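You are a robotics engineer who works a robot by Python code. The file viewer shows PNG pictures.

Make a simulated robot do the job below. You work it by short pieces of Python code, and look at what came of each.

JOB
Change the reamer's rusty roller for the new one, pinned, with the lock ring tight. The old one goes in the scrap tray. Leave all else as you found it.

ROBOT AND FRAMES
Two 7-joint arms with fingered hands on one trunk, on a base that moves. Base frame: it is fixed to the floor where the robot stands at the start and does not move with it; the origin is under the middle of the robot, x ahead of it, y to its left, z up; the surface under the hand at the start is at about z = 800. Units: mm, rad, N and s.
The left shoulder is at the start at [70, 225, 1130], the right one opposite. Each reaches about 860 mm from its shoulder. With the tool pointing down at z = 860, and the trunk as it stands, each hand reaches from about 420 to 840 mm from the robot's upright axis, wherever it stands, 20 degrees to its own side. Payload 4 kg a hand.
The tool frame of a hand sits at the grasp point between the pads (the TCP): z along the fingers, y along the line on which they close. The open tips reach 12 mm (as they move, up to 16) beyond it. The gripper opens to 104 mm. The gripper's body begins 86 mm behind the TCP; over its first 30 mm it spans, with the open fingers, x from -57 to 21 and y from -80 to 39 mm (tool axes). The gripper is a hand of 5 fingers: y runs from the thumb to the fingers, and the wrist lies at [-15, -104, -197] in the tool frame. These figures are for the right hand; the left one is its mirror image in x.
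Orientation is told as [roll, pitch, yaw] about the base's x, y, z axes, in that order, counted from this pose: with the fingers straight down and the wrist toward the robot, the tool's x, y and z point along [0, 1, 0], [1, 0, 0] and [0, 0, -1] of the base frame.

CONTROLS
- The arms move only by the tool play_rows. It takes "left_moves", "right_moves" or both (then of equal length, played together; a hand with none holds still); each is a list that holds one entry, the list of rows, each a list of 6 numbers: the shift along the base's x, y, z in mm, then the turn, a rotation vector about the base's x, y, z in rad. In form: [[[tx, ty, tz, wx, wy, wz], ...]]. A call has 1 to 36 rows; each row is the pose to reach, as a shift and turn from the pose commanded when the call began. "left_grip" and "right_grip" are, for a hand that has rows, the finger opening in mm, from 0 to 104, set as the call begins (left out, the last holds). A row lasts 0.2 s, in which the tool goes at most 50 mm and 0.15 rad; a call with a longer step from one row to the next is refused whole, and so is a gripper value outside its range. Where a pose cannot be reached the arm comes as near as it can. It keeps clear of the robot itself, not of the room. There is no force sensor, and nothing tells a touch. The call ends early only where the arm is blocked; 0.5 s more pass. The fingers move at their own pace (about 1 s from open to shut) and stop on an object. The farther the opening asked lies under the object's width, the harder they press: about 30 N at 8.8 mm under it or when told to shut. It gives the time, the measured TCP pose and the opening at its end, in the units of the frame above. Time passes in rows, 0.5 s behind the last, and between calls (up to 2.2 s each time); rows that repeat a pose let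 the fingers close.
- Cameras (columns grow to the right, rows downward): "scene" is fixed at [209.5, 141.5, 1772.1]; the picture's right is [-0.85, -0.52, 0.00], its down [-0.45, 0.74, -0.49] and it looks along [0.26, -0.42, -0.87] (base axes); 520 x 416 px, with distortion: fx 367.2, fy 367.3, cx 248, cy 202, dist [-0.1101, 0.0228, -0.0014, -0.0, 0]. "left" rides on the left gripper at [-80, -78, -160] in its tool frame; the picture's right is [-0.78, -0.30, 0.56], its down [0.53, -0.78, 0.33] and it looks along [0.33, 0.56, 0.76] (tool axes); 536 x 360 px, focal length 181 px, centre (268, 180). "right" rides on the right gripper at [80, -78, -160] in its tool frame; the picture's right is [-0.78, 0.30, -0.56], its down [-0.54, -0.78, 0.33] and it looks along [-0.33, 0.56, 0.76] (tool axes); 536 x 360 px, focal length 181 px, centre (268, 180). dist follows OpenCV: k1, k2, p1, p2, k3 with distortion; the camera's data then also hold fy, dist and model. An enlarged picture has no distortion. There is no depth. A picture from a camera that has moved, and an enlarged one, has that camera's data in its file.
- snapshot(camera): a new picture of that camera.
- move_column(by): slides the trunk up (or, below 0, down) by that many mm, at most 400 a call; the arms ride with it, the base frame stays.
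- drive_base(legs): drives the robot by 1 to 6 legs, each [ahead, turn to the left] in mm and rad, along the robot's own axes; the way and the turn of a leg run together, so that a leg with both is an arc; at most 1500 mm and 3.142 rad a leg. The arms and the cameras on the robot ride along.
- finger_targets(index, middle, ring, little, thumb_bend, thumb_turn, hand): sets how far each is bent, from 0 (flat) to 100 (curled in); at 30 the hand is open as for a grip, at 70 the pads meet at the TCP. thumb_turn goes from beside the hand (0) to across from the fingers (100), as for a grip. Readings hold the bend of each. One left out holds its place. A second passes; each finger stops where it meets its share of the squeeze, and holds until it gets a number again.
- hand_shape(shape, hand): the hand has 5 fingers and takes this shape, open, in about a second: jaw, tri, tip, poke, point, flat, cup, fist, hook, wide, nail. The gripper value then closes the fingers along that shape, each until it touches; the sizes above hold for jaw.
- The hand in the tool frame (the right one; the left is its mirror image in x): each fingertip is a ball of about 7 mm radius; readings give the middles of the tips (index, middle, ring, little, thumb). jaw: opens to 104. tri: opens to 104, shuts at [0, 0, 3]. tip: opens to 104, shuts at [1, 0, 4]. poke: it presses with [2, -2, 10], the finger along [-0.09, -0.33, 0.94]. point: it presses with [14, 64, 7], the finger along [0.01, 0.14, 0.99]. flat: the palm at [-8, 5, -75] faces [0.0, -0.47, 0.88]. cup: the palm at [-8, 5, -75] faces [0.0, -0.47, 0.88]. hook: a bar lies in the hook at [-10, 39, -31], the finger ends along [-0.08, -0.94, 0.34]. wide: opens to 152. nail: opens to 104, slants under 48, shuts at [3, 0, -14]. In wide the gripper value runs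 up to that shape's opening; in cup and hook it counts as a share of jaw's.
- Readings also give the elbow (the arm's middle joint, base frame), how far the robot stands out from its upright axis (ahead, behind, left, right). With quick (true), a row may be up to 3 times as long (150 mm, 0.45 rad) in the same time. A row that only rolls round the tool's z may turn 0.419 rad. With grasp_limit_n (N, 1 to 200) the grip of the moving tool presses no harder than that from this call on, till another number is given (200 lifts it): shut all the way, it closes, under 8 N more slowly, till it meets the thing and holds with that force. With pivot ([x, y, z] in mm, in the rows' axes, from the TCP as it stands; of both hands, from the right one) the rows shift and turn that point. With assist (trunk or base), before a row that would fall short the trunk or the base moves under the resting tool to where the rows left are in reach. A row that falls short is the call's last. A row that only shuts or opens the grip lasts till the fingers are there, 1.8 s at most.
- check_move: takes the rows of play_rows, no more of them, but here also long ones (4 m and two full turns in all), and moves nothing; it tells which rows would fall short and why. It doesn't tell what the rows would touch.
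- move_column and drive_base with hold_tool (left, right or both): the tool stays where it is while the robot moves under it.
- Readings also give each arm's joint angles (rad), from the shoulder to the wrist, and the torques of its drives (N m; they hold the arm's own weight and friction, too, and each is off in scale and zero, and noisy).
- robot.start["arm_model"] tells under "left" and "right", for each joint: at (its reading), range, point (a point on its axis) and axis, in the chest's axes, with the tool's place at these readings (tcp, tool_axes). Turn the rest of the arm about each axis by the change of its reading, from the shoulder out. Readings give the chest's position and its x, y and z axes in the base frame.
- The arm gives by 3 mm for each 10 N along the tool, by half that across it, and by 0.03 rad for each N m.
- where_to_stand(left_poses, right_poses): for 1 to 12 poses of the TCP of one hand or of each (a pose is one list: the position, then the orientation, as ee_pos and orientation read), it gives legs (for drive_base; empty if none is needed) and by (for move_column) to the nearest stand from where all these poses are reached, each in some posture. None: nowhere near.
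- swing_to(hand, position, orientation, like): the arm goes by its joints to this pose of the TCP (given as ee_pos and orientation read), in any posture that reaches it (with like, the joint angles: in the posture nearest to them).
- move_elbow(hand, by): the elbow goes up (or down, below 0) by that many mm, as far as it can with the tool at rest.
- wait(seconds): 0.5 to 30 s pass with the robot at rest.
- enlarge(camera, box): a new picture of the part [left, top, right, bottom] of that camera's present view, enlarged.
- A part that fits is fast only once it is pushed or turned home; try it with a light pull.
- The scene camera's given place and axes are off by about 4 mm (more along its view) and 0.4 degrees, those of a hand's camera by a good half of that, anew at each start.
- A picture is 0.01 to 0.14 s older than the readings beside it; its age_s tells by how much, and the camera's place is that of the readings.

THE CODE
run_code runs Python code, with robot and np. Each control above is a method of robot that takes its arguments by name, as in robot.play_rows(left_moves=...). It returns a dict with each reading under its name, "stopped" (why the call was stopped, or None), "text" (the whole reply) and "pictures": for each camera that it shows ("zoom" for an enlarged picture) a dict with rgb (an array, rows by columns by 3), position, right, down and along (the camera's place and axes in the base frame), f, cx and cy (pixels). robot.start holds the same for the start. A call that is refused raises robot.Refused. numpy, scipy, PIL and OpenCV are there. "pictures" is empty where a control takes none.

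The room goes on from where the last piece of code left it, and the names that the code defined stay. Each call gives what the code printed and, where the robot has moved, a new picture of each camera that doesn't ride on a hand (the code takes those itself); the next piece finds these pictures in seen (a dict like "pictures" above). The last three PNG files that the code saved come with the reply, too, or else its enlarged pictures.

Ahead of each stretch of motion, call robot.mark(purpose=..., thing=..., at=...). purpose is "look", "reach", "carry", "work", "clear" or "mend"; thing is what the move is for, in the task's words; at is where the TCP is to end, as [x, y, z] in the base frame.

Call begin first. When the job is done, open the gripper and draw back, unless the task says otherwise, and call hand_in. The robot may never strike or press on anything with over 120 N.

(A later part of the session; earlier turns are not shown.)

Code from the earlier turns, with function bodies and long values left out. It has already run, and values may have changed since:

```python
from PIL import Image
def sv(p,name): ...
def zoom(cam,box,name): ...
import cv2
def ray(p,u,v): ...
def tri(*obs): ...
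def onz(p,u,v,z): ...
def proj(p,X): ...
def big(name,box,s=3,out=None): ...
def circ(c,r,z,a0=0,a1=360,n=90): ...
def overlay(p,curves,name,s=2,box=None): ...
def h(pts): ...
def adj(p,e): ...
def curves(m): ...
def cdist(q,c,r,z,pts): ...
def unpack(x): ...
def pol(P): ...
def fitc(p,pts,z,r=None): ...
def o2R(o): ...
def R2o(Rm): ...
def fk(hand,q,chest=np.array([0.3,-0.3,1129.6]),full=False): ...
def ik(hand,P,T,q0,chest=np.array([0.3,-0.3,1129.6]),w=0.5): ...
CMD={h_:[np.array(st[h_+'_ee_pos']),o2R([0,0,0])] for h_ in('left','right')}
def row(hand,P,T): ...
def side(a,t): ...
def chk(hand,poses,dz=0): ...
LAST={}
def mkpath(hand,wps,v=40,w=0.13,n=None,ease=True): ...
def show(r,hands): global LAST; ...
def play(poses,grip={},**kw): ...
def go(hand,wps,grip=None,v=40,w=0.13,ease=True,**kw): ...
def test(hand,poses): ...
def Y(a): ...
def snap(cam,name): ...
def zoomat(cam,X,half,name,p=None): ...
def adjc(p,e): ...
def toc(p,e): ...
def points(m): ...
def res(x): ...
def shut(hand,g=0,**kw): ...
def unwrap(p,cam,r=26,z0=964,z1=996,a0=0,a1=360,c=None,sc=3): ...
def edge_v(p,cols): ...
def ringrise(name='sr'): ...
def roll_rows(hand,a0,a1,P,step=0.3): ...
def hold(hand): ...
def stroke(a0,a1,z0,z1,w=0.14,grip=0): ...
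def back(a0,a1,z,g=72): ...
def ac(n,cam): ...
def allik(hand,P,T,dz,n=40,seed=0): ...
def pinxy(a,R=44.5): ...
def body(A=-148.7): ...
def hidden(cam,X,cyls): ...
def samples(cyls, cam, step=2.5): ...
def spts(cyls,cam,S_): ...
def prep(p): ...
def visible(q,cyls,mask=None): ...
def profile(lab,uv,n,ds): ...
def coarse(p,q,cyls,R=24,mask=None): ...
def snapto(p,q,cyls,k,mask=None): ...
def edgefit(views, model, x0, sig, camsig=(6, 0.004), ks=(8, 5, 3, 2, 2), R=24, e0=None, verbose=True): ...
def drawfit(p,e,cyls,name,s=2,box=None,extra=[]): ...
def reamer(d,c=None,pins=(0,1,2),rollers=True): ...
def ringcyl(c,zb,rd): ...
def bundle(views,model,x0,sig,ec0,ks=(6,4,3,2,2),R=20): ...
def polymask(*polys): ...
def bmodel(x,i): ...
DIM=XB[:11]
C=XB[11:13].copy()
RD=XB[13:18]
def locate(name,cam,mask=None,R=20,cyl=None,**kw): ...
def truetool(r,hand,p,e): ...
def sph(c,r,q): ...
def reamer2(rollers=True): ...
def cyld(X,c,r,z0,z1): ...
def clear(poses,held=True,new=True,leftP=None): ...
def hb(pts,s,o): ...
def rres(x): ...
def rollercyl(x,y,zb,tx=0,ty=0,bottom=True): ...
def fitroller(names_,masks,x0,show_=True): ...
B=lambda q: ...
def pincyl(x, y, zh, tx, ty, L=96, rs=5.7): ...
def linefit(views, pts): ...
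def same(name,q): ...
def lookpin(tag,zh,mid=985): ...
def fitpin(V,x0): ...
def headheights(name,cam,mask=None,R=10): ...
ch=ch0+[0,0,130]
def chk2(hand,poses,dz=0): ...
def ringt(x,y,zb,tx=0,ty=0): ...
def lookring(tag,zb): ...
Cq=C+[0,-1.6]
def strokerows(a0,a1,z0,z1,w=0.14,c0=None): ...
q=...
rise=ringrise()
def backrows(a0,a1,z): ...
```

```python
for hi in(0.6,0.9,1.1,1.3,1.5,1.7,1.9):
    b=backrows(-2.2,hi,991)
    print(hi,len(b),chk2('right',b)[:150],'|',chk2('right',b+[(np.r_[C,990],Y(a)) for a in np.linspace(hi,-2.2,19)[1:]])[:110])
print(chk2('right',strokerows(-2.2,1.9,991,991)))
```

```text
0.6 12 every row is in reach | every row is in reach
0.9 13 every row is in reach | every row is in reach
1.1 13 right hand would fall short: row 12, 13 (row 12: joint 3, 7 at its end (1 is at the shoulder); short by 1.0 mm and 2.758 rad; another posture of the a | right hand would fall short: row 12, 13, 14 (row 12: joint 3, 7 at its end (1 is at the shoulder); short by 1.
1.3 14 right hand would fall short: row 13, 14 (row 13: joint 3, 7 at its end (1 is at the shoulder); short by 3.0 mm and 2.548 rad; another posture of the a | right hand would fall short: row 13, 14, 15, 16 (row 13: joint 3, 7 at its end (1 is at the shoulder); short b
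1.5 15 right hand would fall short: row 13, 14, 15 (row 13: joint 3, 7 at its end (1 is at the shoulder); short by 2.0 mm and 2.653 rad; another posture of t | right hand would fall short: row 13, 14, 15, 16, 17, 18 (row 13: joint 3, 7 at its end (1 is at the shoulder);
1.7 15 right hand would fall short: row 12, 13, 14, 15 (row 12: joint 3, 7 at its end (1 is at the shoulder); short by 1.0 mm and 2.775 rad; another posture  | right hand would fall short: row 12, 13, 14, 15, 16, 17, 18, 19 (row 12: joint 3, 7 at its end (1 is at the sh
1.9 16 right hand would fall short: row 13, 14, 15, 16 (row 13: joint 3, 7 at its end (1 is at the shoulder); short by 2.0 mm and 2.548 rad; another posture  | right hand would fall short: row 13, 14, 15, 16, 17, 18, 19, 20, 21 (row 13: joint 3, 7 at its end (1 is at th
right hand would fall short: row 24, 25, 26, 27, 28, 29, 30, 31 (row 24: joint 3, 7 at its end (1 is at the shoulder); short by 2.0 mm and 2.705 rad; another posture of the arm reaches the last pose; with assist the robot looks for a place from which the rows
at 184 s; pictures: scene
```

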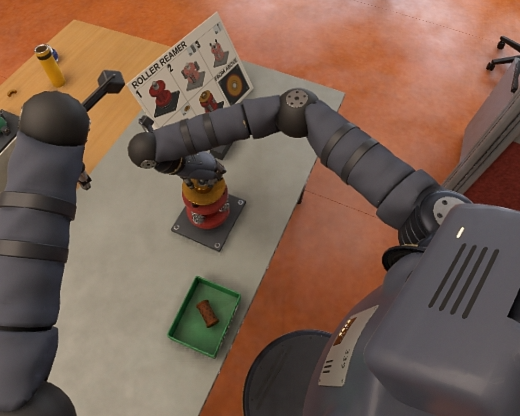

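```python
def rows_of(hand,poses):
    out=[];prev=np.zeros(3)
    for P,T in poses:
        r=np.array(row(hand,P,T));w=r[3:];n=np.linalg.norm(w)
        if n>1e-6:
            alt=w*(1-2*np.pi/n)
            if np.linalg.norm(alt-prev)<np.linalg.norm(w-prev):w=alt
        prev=w;out.append([*map(float,r[:3]),*map(float,w)])
    return out
def test(hand,poses):return robot.check_move(**{hand+'_moves':[rows_of(hand,poses)]})['text'].split('\n')[0]
def play(poses,grip={},**kw):
    N=max(len(p) for p in poses.values());a=dict(kw)
    for h_,p in poses.items():
        p=list(p)+[p[-1]]*(N-len(p));a[h_+'_moves']=[rows_of(h_,p)]
        if h_ in grip:a[h_+'_grip']=grip[h_]
    r=robot.play_rows(**a)
    for h_,p in poses.items():
        if r['stopped'] is None:CMD[h_]=[np.array(p[-1][0],float),p[-1][1]]
        else:CMD[h_]=[np.array(r[h_+'_ee_pos']),o2R(r[h_+'_orientation'])];print(r['text'][:600])
    show(r,poses.keys());return r
for hi in(1.9,2.1,2.3,2.5,2.8):
    b=backrows(-2.2,hi,991)
    print(hi,len(b),test('right',b+[(np.r_[C,990],Y(a)) for a in np.linspace(hi,-2.2,17)[1:]])[:170])
```

```text
1.9 16 every row is in reach
2.1 17 every row is in reach
2.3 17 every row is in reach
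2.5 18 every row is in reach
2.8 19 every row is in reach
at 184 s; pictures: scene
```

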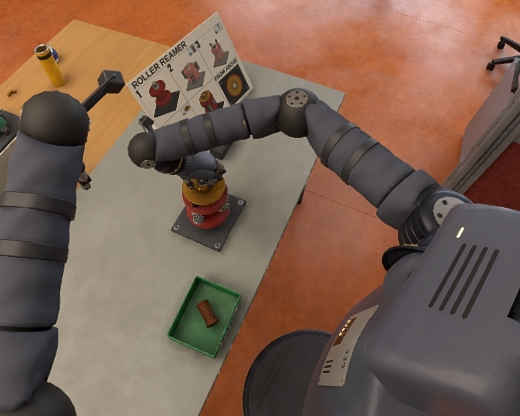

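```python
def cycle(a_from,hi,lo):
    global rise
    z0=981.3+rise
    b=backrows(a_from,hi,z0);t=test('right',b);assert t.startswith('every'),t
    play({'right':b},{'right':72});assert LAST['stopped'] is None
    s=hold('right')+strokerows(hi,lo,z0,z0-(hi-lo)*3/(2*np.pi));t=test('right',s);assert t.startswith('every'),t
    play({'right':s},{'right':0});r2=ringrise();d=rise-r2;rise=r2;print('down',round(d,2),'expected',round((hi-lo)*3/(2*np.pi),2));return d
cycle(-2.2,2.3,-2.2)
```

```text
t 189.4 stopped: None
right [ 565.4 -235.9  992.4] [-0.001, 0.002, 2.299] err [-0.3 -0.2  1.1] [-0.001 -0.002 -0.001] gap 71.1 
  q [1.471, 0.6, -1.632, 0.965, 2.169, -1.667, -1.948] tau [17.81, -0.83, 5.84, -0.18, 0.54, -0.28, -0.1] elbow [352.1, -394.6, 1230.9] 
  tips [[9.3, 43.3, 4.1], [-9.9, 44.2, 3.8], [-24.9, -6.9, -55.0], [-35.9, -8.0, -62.1], [-0.4, -44.2, 3.1]]
t 198.1 stopped: None
right [ 564.8 -235.4  989.7] [0.0, -0.003, -2.202] err [-0.9  0.3  0.6] [-0.002  0.002 -0.002] gap 37.1 
  q [1.696, 0.354, -2.061, 1.168, 1.738, -1.85, 2.937] tau [18.34, -1.37, 5.03, -2.34, -0.6, -0.73, -0.08] elbow [384.7, -321.9, 1287.9] 
  tips [[9.3, 28.6, 3.9], [-8.0, 27.6, 4.2], [-25.2, -4.3, -66.3], [-37.3, -5.0, -70.5], [-1.0, -29.4, 2.7]]
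sr 5.93 times; it has an f, cx and cy of its own (417, 520, 3)
ring rise 7.79 [7.8 7.8 7.7 7.7 7.9 7.7 8.  7.8 8.  8.1]
down 2.16 expected 2.15
at 198 s; pictures: scene, sr.png
```

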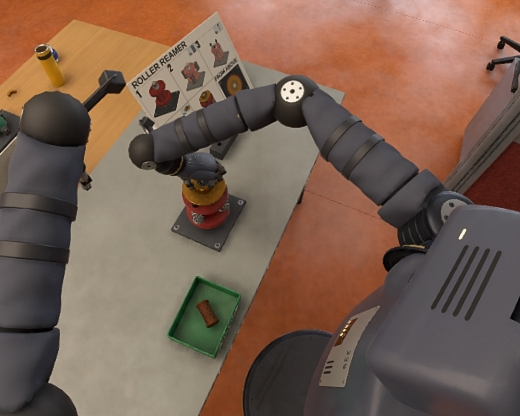

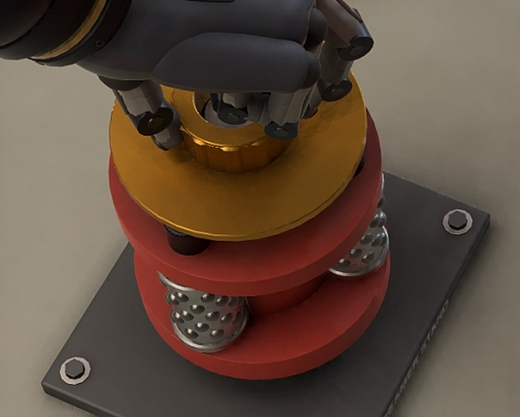

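```python
for i in range(3):
    d=cycle(-2.2,2.3,-2.2)
    if abs(d-2.15)>0.35 or LAST['stopped']:break
```

```text
t 202.9 stopped: None
right [ 565.  -235.9  990. ] [-0.001, -0.004, 2.3] err [-0.7 -0.2  0.9] [ 0.004  0.002 -0.   ] gap 73.0 
  q [1.499, 0.595, -1.684, 0.956, 2.213, -1.658, -1.962] tau [18.64, -0.75, 5.49, -0.54, 0.5, -0.46, -0.1] elbow [352.8, -393.3, 1235.4] 
  tips [[9.0, 43.6, 3.9], [-8.9, 43.0, 4.4], [-25.5, -6.8, -55.1], [-36.1, -7.6, -62.6], [0.5, -44.4, 2.9]]
t 211.4 stopped: None
right [ 566.  -237.   986.7] [0.001, -0.007, -2.202] err [ 0.3 -1.3 -0.2] [-0.006  0.003 -0.002] gap 35.8 
  q [1.667, 0.36, -2.021, 1.159, 1.702, -1.869, 2.937] tau [17.37, -1.44, 5.14, -0.58, 0.46, -0.86, -0.16] elbow [385.7, -328.0, 1280.6] 
  tips [[9.1, 26.2, 3.9], [-8.0, 26.5, 4.1], [-25.3, -3.7, -65.6], [-36.9, -4.9, -70.4], [0.2, -30.3, 2.2]]
sr 5.93 times; it has an f, cx and cy of its own (417, 520, 3)
ring rise 5.65 [5.4 5.3 5.6 5.7 5.9 5.4 5.3 5.7 6.2 6.1]
down 2.15 expected 2.15
t 216.3 stopped: None
right [ 566.2 -233.8  987.3] [0.001, -0.004, 2.297] err [0.5 1.9 0.4] [ 0.002  0.003 -0.003] gap 71.4 
  q [1.468, 0.592, -1.651, 0.949, 2.183, -1.656, -1.96] tau [18.59, -0.54, 5.34, -0.07, 0.46, -0.38, -0.04] elbow [354.5, -393.3, 1234.5] 
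  tips [[8.4, 43.0, 4.4], [-8.1, 42.7, 3.8], [-25.1, -7.3, -55.1], [-36.9, -8.0, -60.3], [-0.2, -44.3, 2.8]]
t 224.9 stopped: None
right [ 566.  -235.3  985.6] [0.003, -0.008, -2.2] err [0.3 0.4 0.8] [-0.008  0.002  0.   ] gap 36.2 
  q [1.679, 0.351, -2.046, 1.159, 1.719, -1.857, 2.937] tau [16.98, -0.35, 4.19, -2.11, -0.45, -0.74, 0.03] elbow [384.0, -321.0, 1282.6] 
  tips [[9.5, 27.7, 4.3], [-8.9, 27.2, 4.6], [-25.1, -4.2, -65.5], [-37.6, -5.8, -69.6], [-1.3, -28.8, 3.1]]
sr 5.93 times; it has an f, cx and cy of its own (417, 520, 3)
ring rise 3.56 [3.1 3.4 3.6 3.6 3.5 3.4 3.5 3.6 4.  3.8]
down 2.09 expected 2.15
t 229.9 stopped: None
right [ 566.8 -234.8  985.4] [0.0, -0.003, 2.3] err [1.1 0.9 0.5] [0.002 0.002 0.   ] gap 72.8 
  q [1.47, 0.588, -1.662, 0.944, 2.189, -1.655, -1.969] tau [18.63, 0.07, 5.42, -0.07, 0.52, -0.32, -0.11] elbow [353.4, -391.1, 1232.5] 
  tips [[9.4, 43.2, 4.0], [-8.9, 43.0, 3.8], [-24.2, -7.8, -54.9], [-35.3, -8.4, -62.2], [0.8, -43.5, 3.1]]
t 238.4 stopped: None
right [ 566.8 -234.6  982.9] [0.001, -0.005, -2.198] err [1.1 1.1 0.2] [-0.005  0.002  0.002] gap 35.4 
  q [1.658, 0.353, -2.033, 1.152, 1.702, -1.854, 2.937] tau [17.33, -1.65, 5.04, -0.99, 0.39, -0.7, -0.2] elbow [385.4, -323.5, 1283.4] 
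  tips [[9.2, 26.9, 4.1], [-8.9, 28.1, 3.4], [-25.2, -3.7, -66.5], [-36.7, -5.8, -70.3], [-0.3, -28.5, 3.1]]
sr 5.93 times; it has an f, cx and cy of its own (417, 520, 3)
ring rise 1.44 [1.4 1.4 1.2 1.3 1.7 1.5 1.5 1.4 1.6 1.5]
down 2.12 expected 2.15
at 238 s; pictures: scene, sr.png
```

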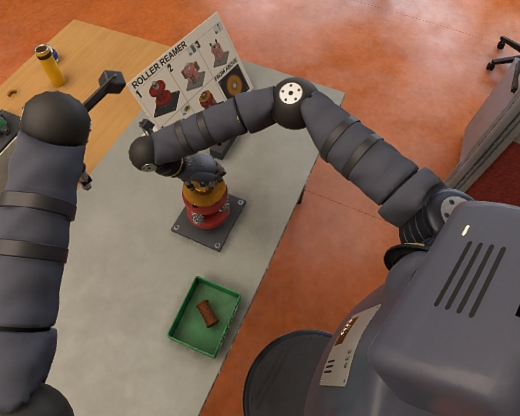

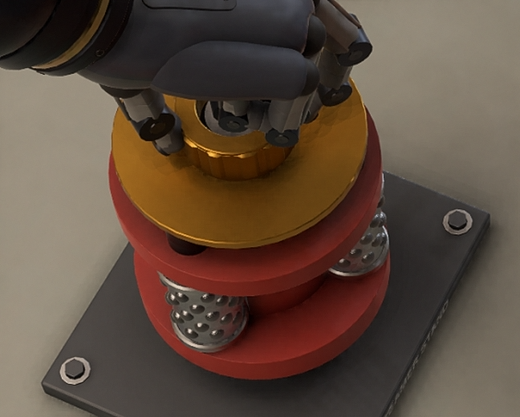

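```python
cycle(-2.2,2.3,-0.5)
def flutes(tag):
    zoomat('right',[*C,978],45,tag+'r');zoomat('left',[*C,978],45,tag+'l')
flutes('t0')
```

```text
t 243.3 stopped: None
right [ 565.5 -236.1  982.2] [-0.004, -0.002, 2.304] err [-0.2 -0.4 -0.5] [ 0.004 -0.002  0.004] gap 74.0 
  q [1.492, 0.593, -1.709, 0.953, 2.224, -1.635, -1.981] tau [18.51, -0.88, 5.44, -0.11, 0.49, -0.27, -0.03] elbow [354.5, -394.3, 1235.8] 
  tips [[9.3, 43.1, 3.6], [-8.4, 42.8, 4.1], [-24.4, -7.2, -54.9], [-36.1, -8.2, -61.5], [0.0, -45.1, 2.6]]
t 249.6 stopped: None
right [ 567.5 -235.   981.5] [-0.002, -0.004, -0.5] err [1.8 0.7 0.1] [-0.004 -0.003 -0.   ] gap 36.7 
  q [1.651, 0.805, -1.936, 1.895, 0.855, -1.337, 1.773] tau [13.73, -0.85, 5.71, -0.58, -0.37, -0.92, -0.16] elbow [310.2, -450.8, 1272.8] 
  tips [[10.3, 26.9, 4.2], [-8.4, 27.7, 4.3], [-25.2, -4.3, -64.8], [-36.5, -4.9, -70.3], [0.2, -30.9, 2.9]]
sr 5.93 times; it has an f, cx and cy of its own (417, 520, 3)
ring rise 0.09 [ 0.1  0.2  0.2  0.1  0.  -0.   0.2  0.1  0.4  0.1]
down 1.35 expected 1.34
t0r 5.96 times; it has an f, cx and cy of its own (360, 536, 3)
t0l 5.96 times; it has an f, cx and cy of its own (360, 536, 3)
at 250 s; pictures: scene, sr.png, t0r.png, t0l.png
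```

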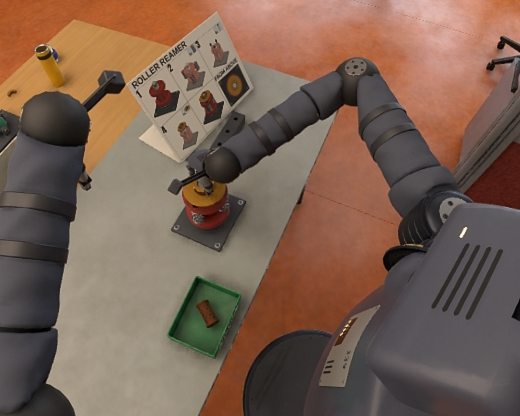

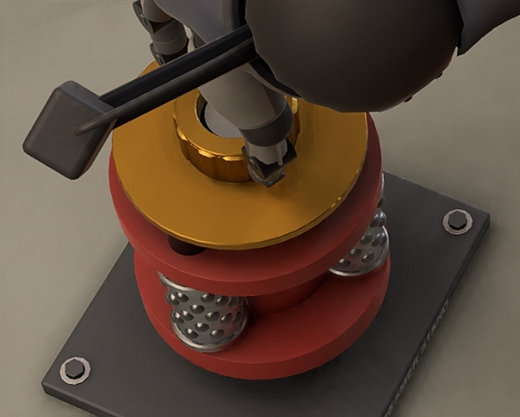

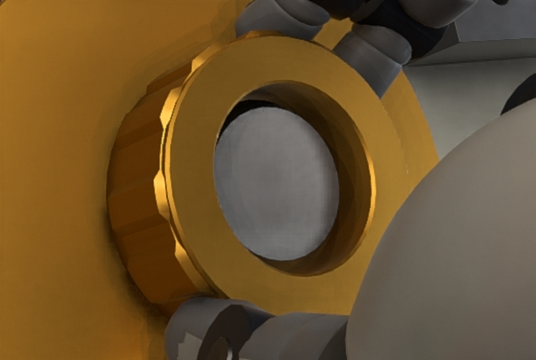

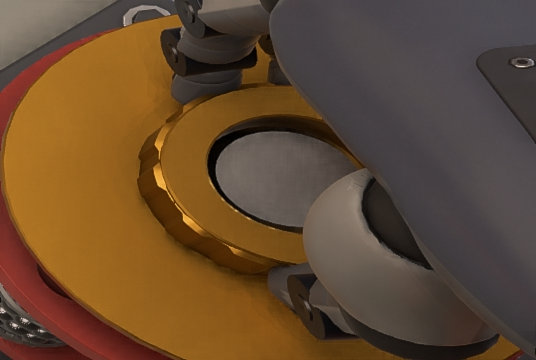

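```python
def uw(name,cam,zb=None):
    p=ac(name,cam);cy=ringcyl(C,DIM[6],RD)
    _,e=edgefit([(p,None)],lambda x,i:cy,[0.],[1.],R=14,camsig=(2,.002),verbose=False);q=adj(p,e[0])
    a=np.radians(np.arange(0,210,1/5));zz=np.arange(992,962,-0.25);A,ZZ=np.meshgrid(a,zz)
    uv=proj(q,np.stack([C[0]+26*np.cos(A),C[1]+26*np.sin(A),ZZ],-1)).astype('float32');im=cv2.remap(np.asarray(p['rgb']).astype('uint8'),uv[...,0],uv[...,1],cv2.INTER_CUBIC)
    im=np.clip(im*1.4,0,255).astype('uint8')
    for d in range(0,210,10):cv2.line(im,(d*5,0),(d*5,6),(0,255,0),1);cv2.putText(im,str(d),(d*5+2,14),0,.35,(0,255,0))
    cv2.putText(im,name,(960,110),0,.5,(255,255,255));return im
play({'right':strokerows(-0.5,-0.85,981.4,981.2,w=.09)})
ringrise('t1s');flutes('t1')
Image.fromarray(np.vstack([uw('a1z','r'),uw('l_low','l'),uw('s_reamer2','s'),uw('t0r','r'),uw('t0l','l'),uw('t1r','r'),uw('t1l','l'),uw('t1s','s')])).save('uw.png')
```

```text
t 251.1 stopped: None
right [ 567.9 -235.   981.4] [0.001, -0.003, -0.845] err [2.2 0.7 0.2] [-0.002 -0.003  0.005] gap 34.9 
  q [1.604, 0.7, -1.89, 1.803, 0.929, -1.552, 2.051] tau [14.38, 0.47, 5.44, 0.12, -0.16, -1.21, -0.02] elbow [333.9, -423.9, 1271.5] 
  tips [[10.6, 25.9, 4.7], [-7.8, 27.6, 4.5], [-25.2, -4.3, -64.8], [-36.5, -4.9, -70.3], [-1.7, -30.2, 2.8]]
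t1s 5.93 times; it has an f, cx and cy of its own (417, 520, 3)
ring rise -0.03 [-0.2 -0.3 -0.   0.1  0.2 -0.2 -0.3 -0.   0.5  0.3]
t1r 5.96 times; it has an f, cx and cy of its own (360, 536, 3)
t1l 5.90 times; it has an f, cx and cy of its own (360, 536, 3)
at 251 s; pictures: scene, t1r.png, t1l.png, uw.png
```

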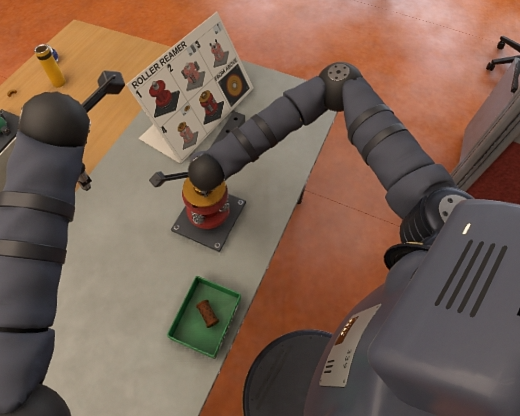

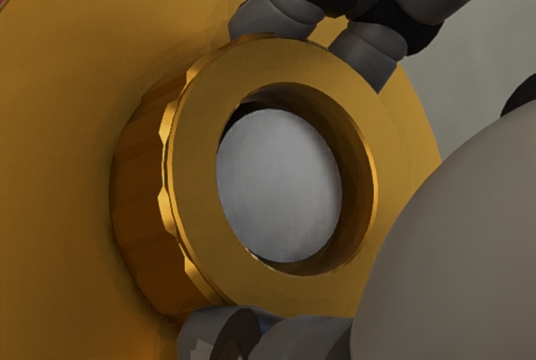

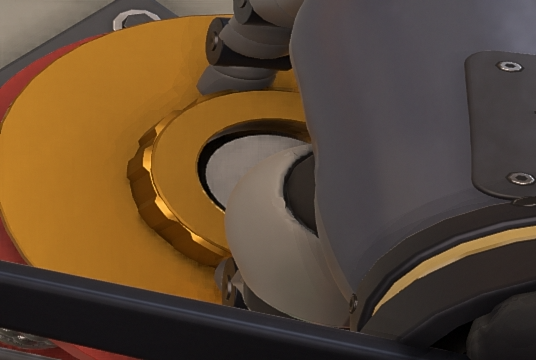

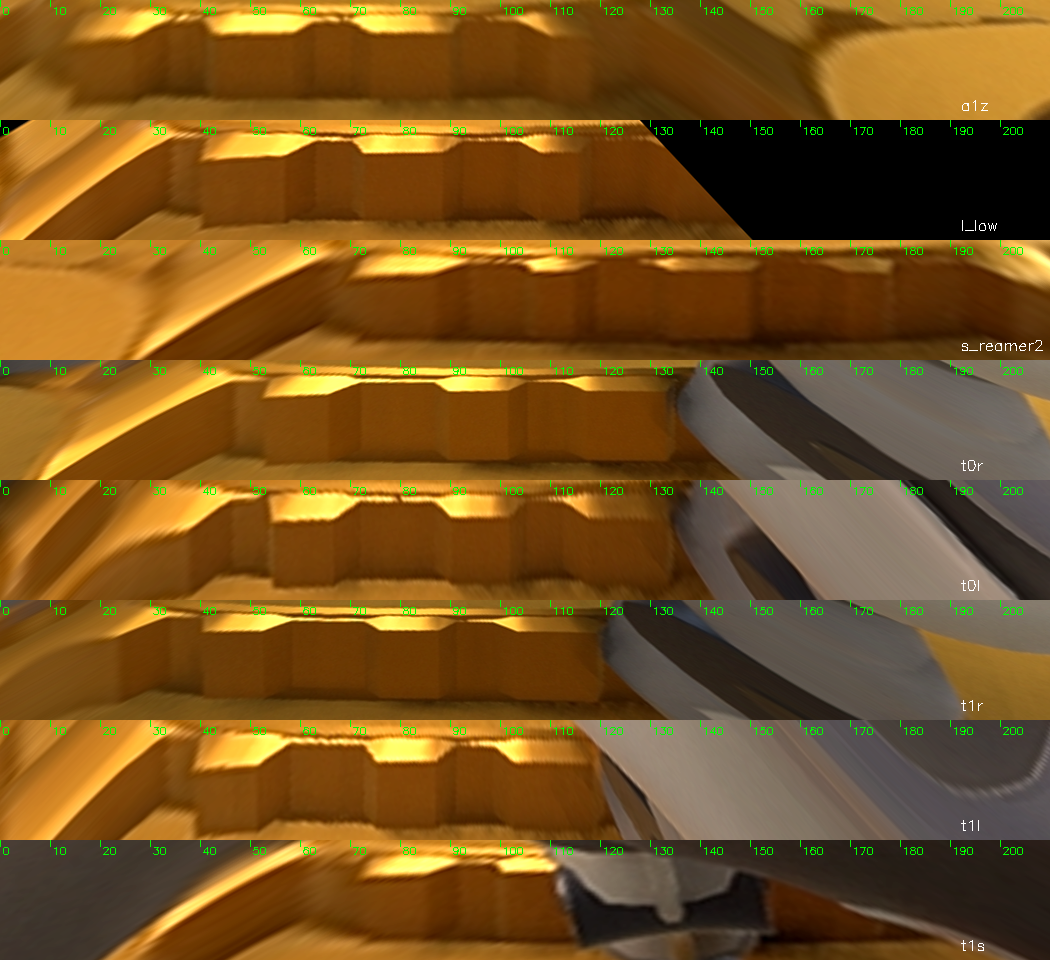

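```python
play({'right':strokerows(-0.85,-1.2,981.2,981.1,w=.09)})
ringrise('t2s');flutes('t2')
Image.fromarray(np.vstack([uw('t0r','r'),uw('t1r','r'),uw('t2r','r'),uw('t1l','l'),uw('t2l','l'),uw('t1s','s'),uw('t2s','s')])).save('uw.png')
```

```text
t 252.6 stopped: None
right [ 567.9 -234.7  981.2] [0.002, -0.005, -1.18] err [2.2 1.  0.1] [-0.004 -0.004  0.02 ] gap 34.6 
  q [1.559, 0.606, -1.826, 1.677, 1.033, -1.737, 2.283] tau [13.91, 0.65, 5.32, -0.02, 0.82, -1.52, 0.21] elbow [352.8, -395.7, 1257.6] 
  tips [[10.6, 26.3, 4.1], [-7.8, 28.0, 3.2], [-25.2, -4.3, -64.8], [-36.5, -4.9, -70.3], [-6.9, -28.8, 2.5]]
t2s 5.93 times; it has an f, cx and cy of its own (417, 520, 3)
ring rise -0.08 [-0.5 -0.2 -0.  -0.1 -0.1 -0.3 -0.2  0.1  0.4  0. ]
t2r 5.96 times; it has an f, cx and cy of its own (360, 536, 3)
t2l 5.96 times; it has an f, cx and cy of its own (360, 536, 3)
at 253 s; pictures: scene, t2r.png, t2l.png, uw.png
```

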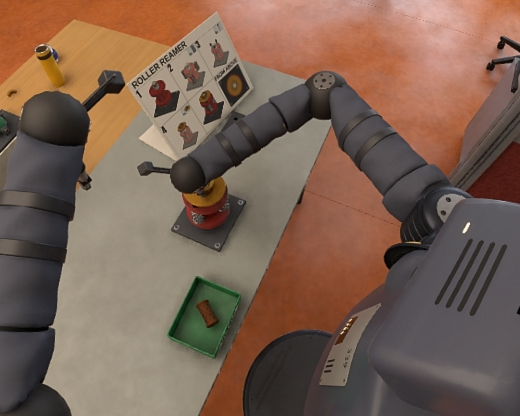

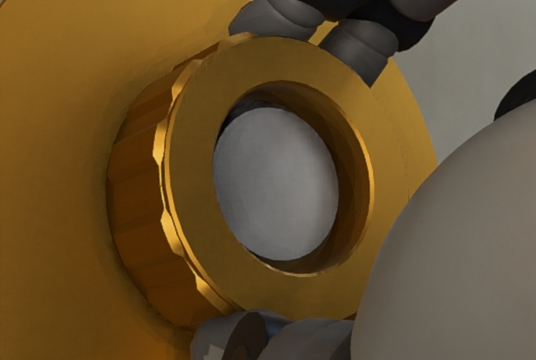

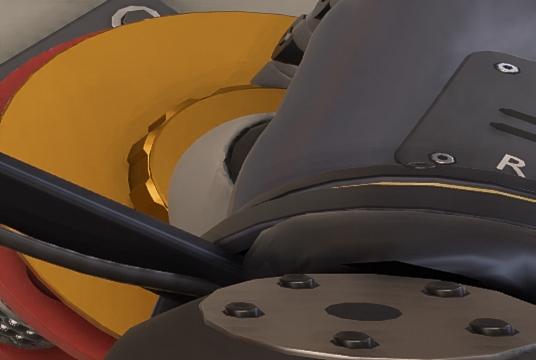

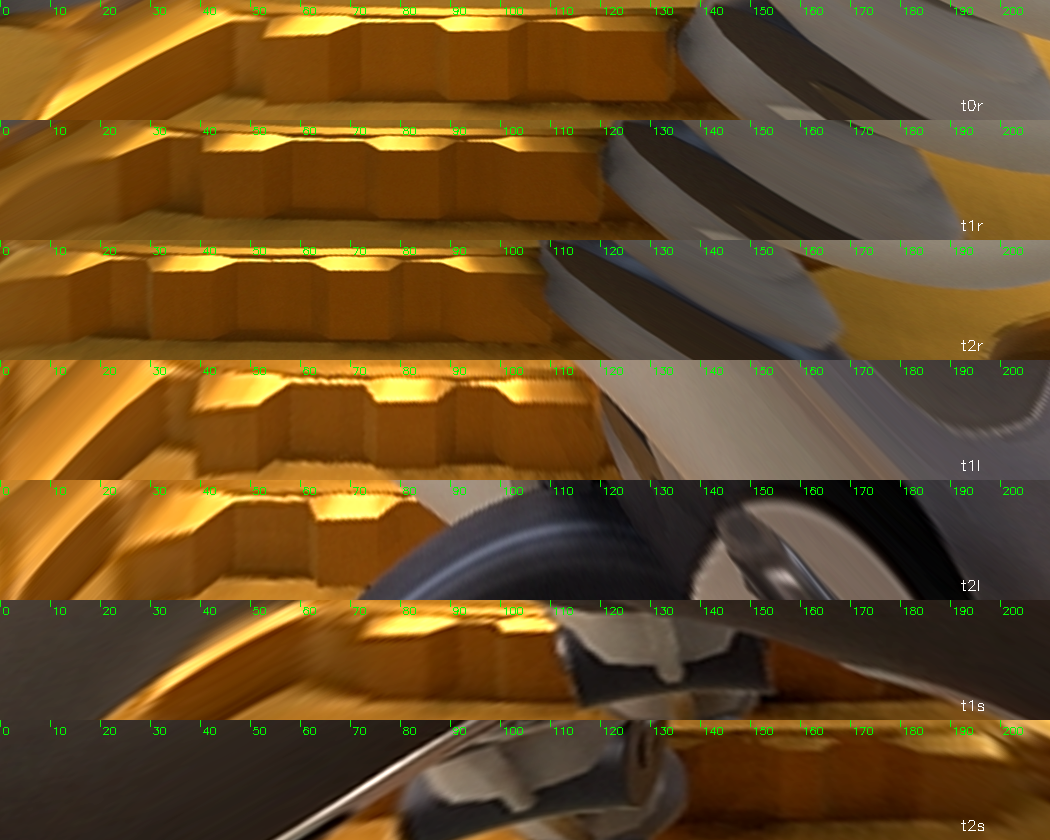

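```python
play({'right':strokerows(-1.2,-1.55,981.1,981.0,w=.09)})
ringrise('t3s');flutes('t3')
Image.fromarray(np.vstack([uw('t1r','r'),uw('t2r','r'),uw('t3r','r'),uw('t2s','s'),uw('t3s','s')])).save('uw.png')
```

```text
t 254.2 stopped: None
right [ 561.5 -236.3  980. ] [-0.007, -0.003, -1.532] err [-4.2 -0.6 -1. ] [-0.003  0.007  0.018] gap 33.0 
  q [1.546, 0.522, -1.81, 1.517, 1.197, -1.861, 2.52] tau [19.74, -1.62, 7.98, -2.28, -1.85, 0.47, 0.79] elbow [366.3, -374.1, 1256.6] 
  tips [[7.7, 25.9, 3.9], [-8.2, 24.3, 2.8], [-25.2, -4.3, -64.8], [-36.5, -4.9, -70.3], [-8.0, -28.3, 1.8]]
t3s 5.93 times; it has an f, cx and cy of its own (417, 520, 3)
ring rise -0.07 [-0.5 -0.2  0.  -0.  -0.1 -0.3 -0.1 -0.   0.3 -0. ]
t3r 5.90 times; it has an f, cx and cy of its own (360, 536, 3)
t3l 5.96 times; it has an f, cx and cy of its own (360, 536, 3)
at 254 s; pictures: scene, t3r.png, t3l.png, uw.png
```

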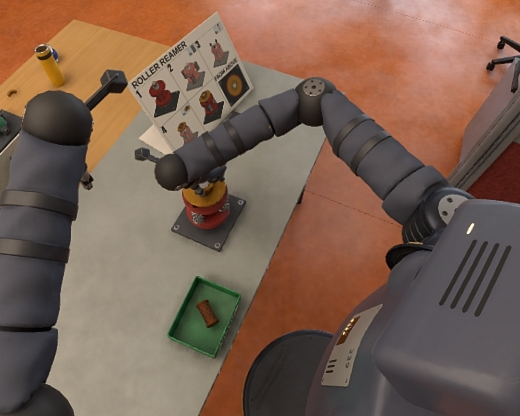

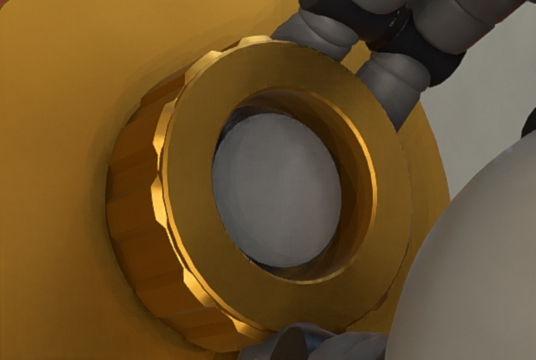

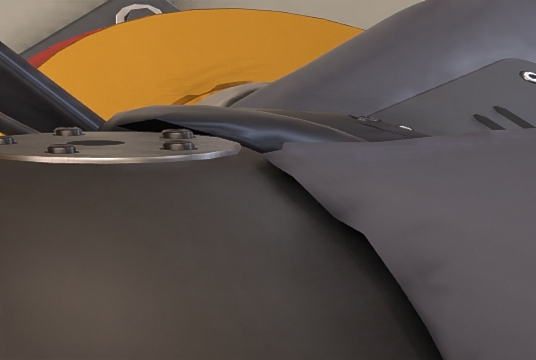

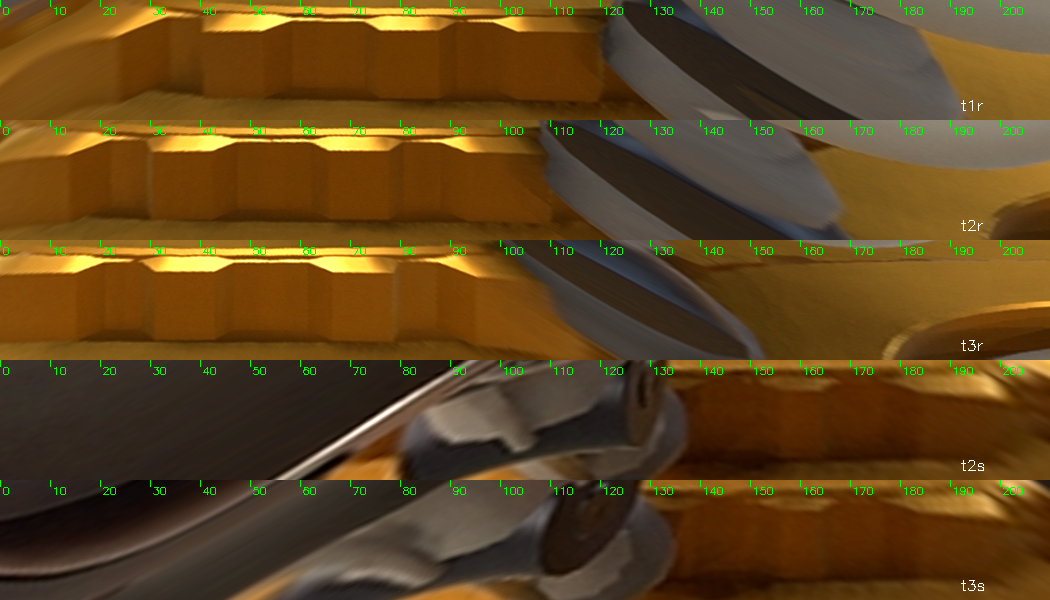

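```python
robot.mark(purpose='clear',thing='lock ring',at=[470,-430,1140])
shut('right',78)
pp=mkpath('right',[([*C,1035],Y(-1.5)),([530,-320,1110],Y(-0.9)),([470,-430,1140],Y(-0.2))],v=42);t=test('right',pp);print(t)
if t.startswith('every'):
    play({'right':pp,'left':hold('left')},{'right':104,'left':104})
ringrise('fin_s');zoomat('right',[*C,915],60,'fin_r');zoom('scene',[130,90,290,370],'fin_all')
```

```text
t 255.9 stopped: None
right [ 565.9 -234.8  981.9] [-0.002, -0.002, -1.552] err [0.2 0.9 0.9] [-0.002  0.002 -0.002] gap 78.7 
  q [1.545, 0.513, -1.803, 1.497, 1.203, -1.862, 2.529] tau [16.94, -0.26, 6.09, -0.18, -0.55, -0.7, -0.09] elbow [367.4, -370.5, 1255.0] 
  tips [[8.1, 46.5, 4.0], [-9.1, 47.4, 4.1], [-24.5, -7.7, -56.3], [-37.6, -8.4, -63.9], [-0.2, -46.9, 3.1]]
every row is in reach
t 259.0 stopped: None
right [ 470.6 -429.6 1138.3] [0.006, -0.003, -0.196] err [ 0.6  0.4 -1.7] [ 0.005 -0.004  0.004] gap 103.4 
  q [2.089, 1.569, -1.854, 2.066, 1.265, -1.278, 0.726] tau [6.63, -7.0, 7.19, -0.45, -0.64, 0.43, -0.03] elbow [89.2, -553.5, 1270.8] 
  tips [[8.0, 57.8, 3.3], [-9.1, 58.8, 3.8], [-25.3, -7.1, -55.6], [-35.7, -9.7, -62.1], [0.1, -59.2, 2.2]]
left [ 625.6    6.7 1281.2] [-0.002, 0.005, -0.002] err [-0.9 -1.6 -0.1] [-0.002  0.005 -0.002] gap 97.1 
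  q [1.953, 0.227, -1.478, 1.269, 1.321, -1.524, 1.037] tau [16.85, 0.8, 5.09, -0.29, -0.58, 0.55, 0.4] elbow [374.2, 278.7, 1388.6] 
  tips [[-9.3, 53.5, 4.5], [8.6, 59.1, 2.6], [25.5, -7.3, -55.3], [36.7, -7.6, -61.9], [0.1, -59.5, 1.2]]
fin_s 5.93 times; it has an f, cx and cy of its own (417, 520, 3)
ring rise 0.01 [-0.4 -0.2  0.1  0.1 -0.  -0.3 -0.1  0.1  0.5  0.1]
fin_r 4.45 times; it has an f, cx and cy of its own (360, 536, 3)
fin_all 1.45 times; it has an f, cx and cy of its own (417, 520, 3)
at 262 s; pictures: scene, fin_s.png, fin_r.png, fin_all.png
```

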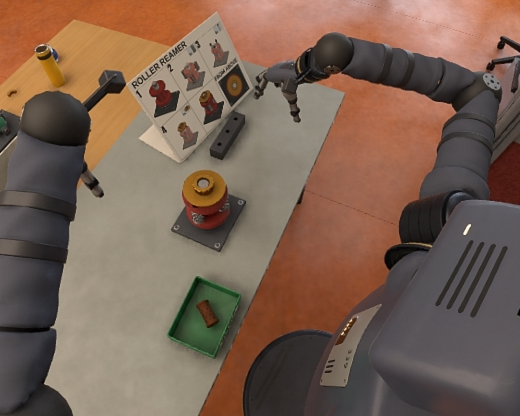

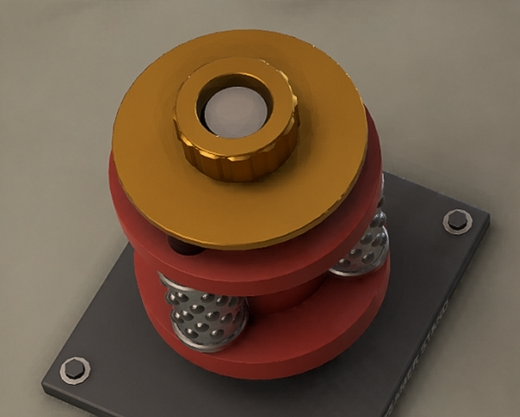

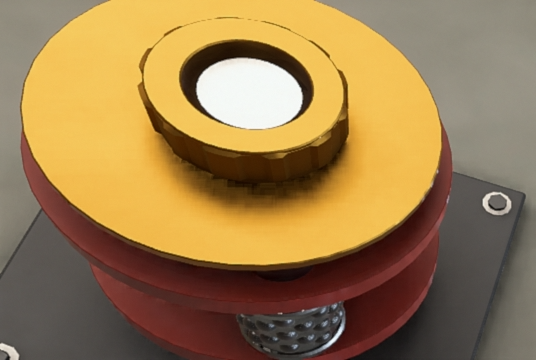

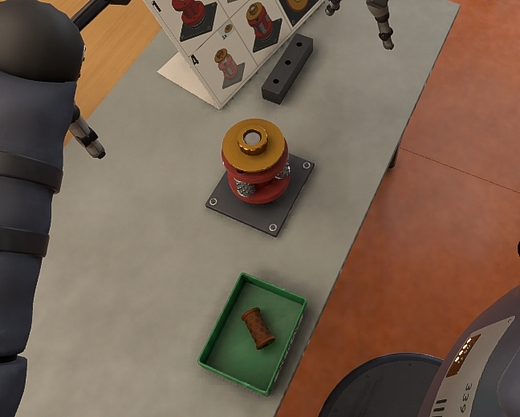

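```python
Image.fromarray(np.vstack([uw('t3r','r'),uw('t3s','s'),uw('fin_s','s')])).save('uw.png')
```

```text
at 262 s; pictures: uw.png
```

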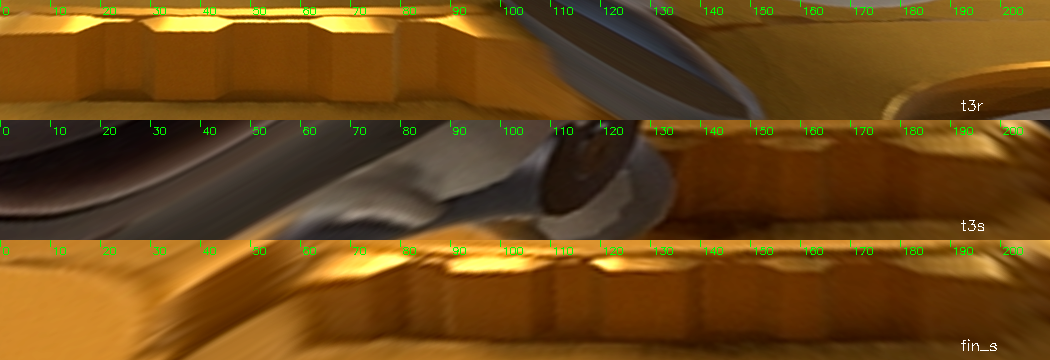

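Request:
hand_in()

```text
Handed in.
```

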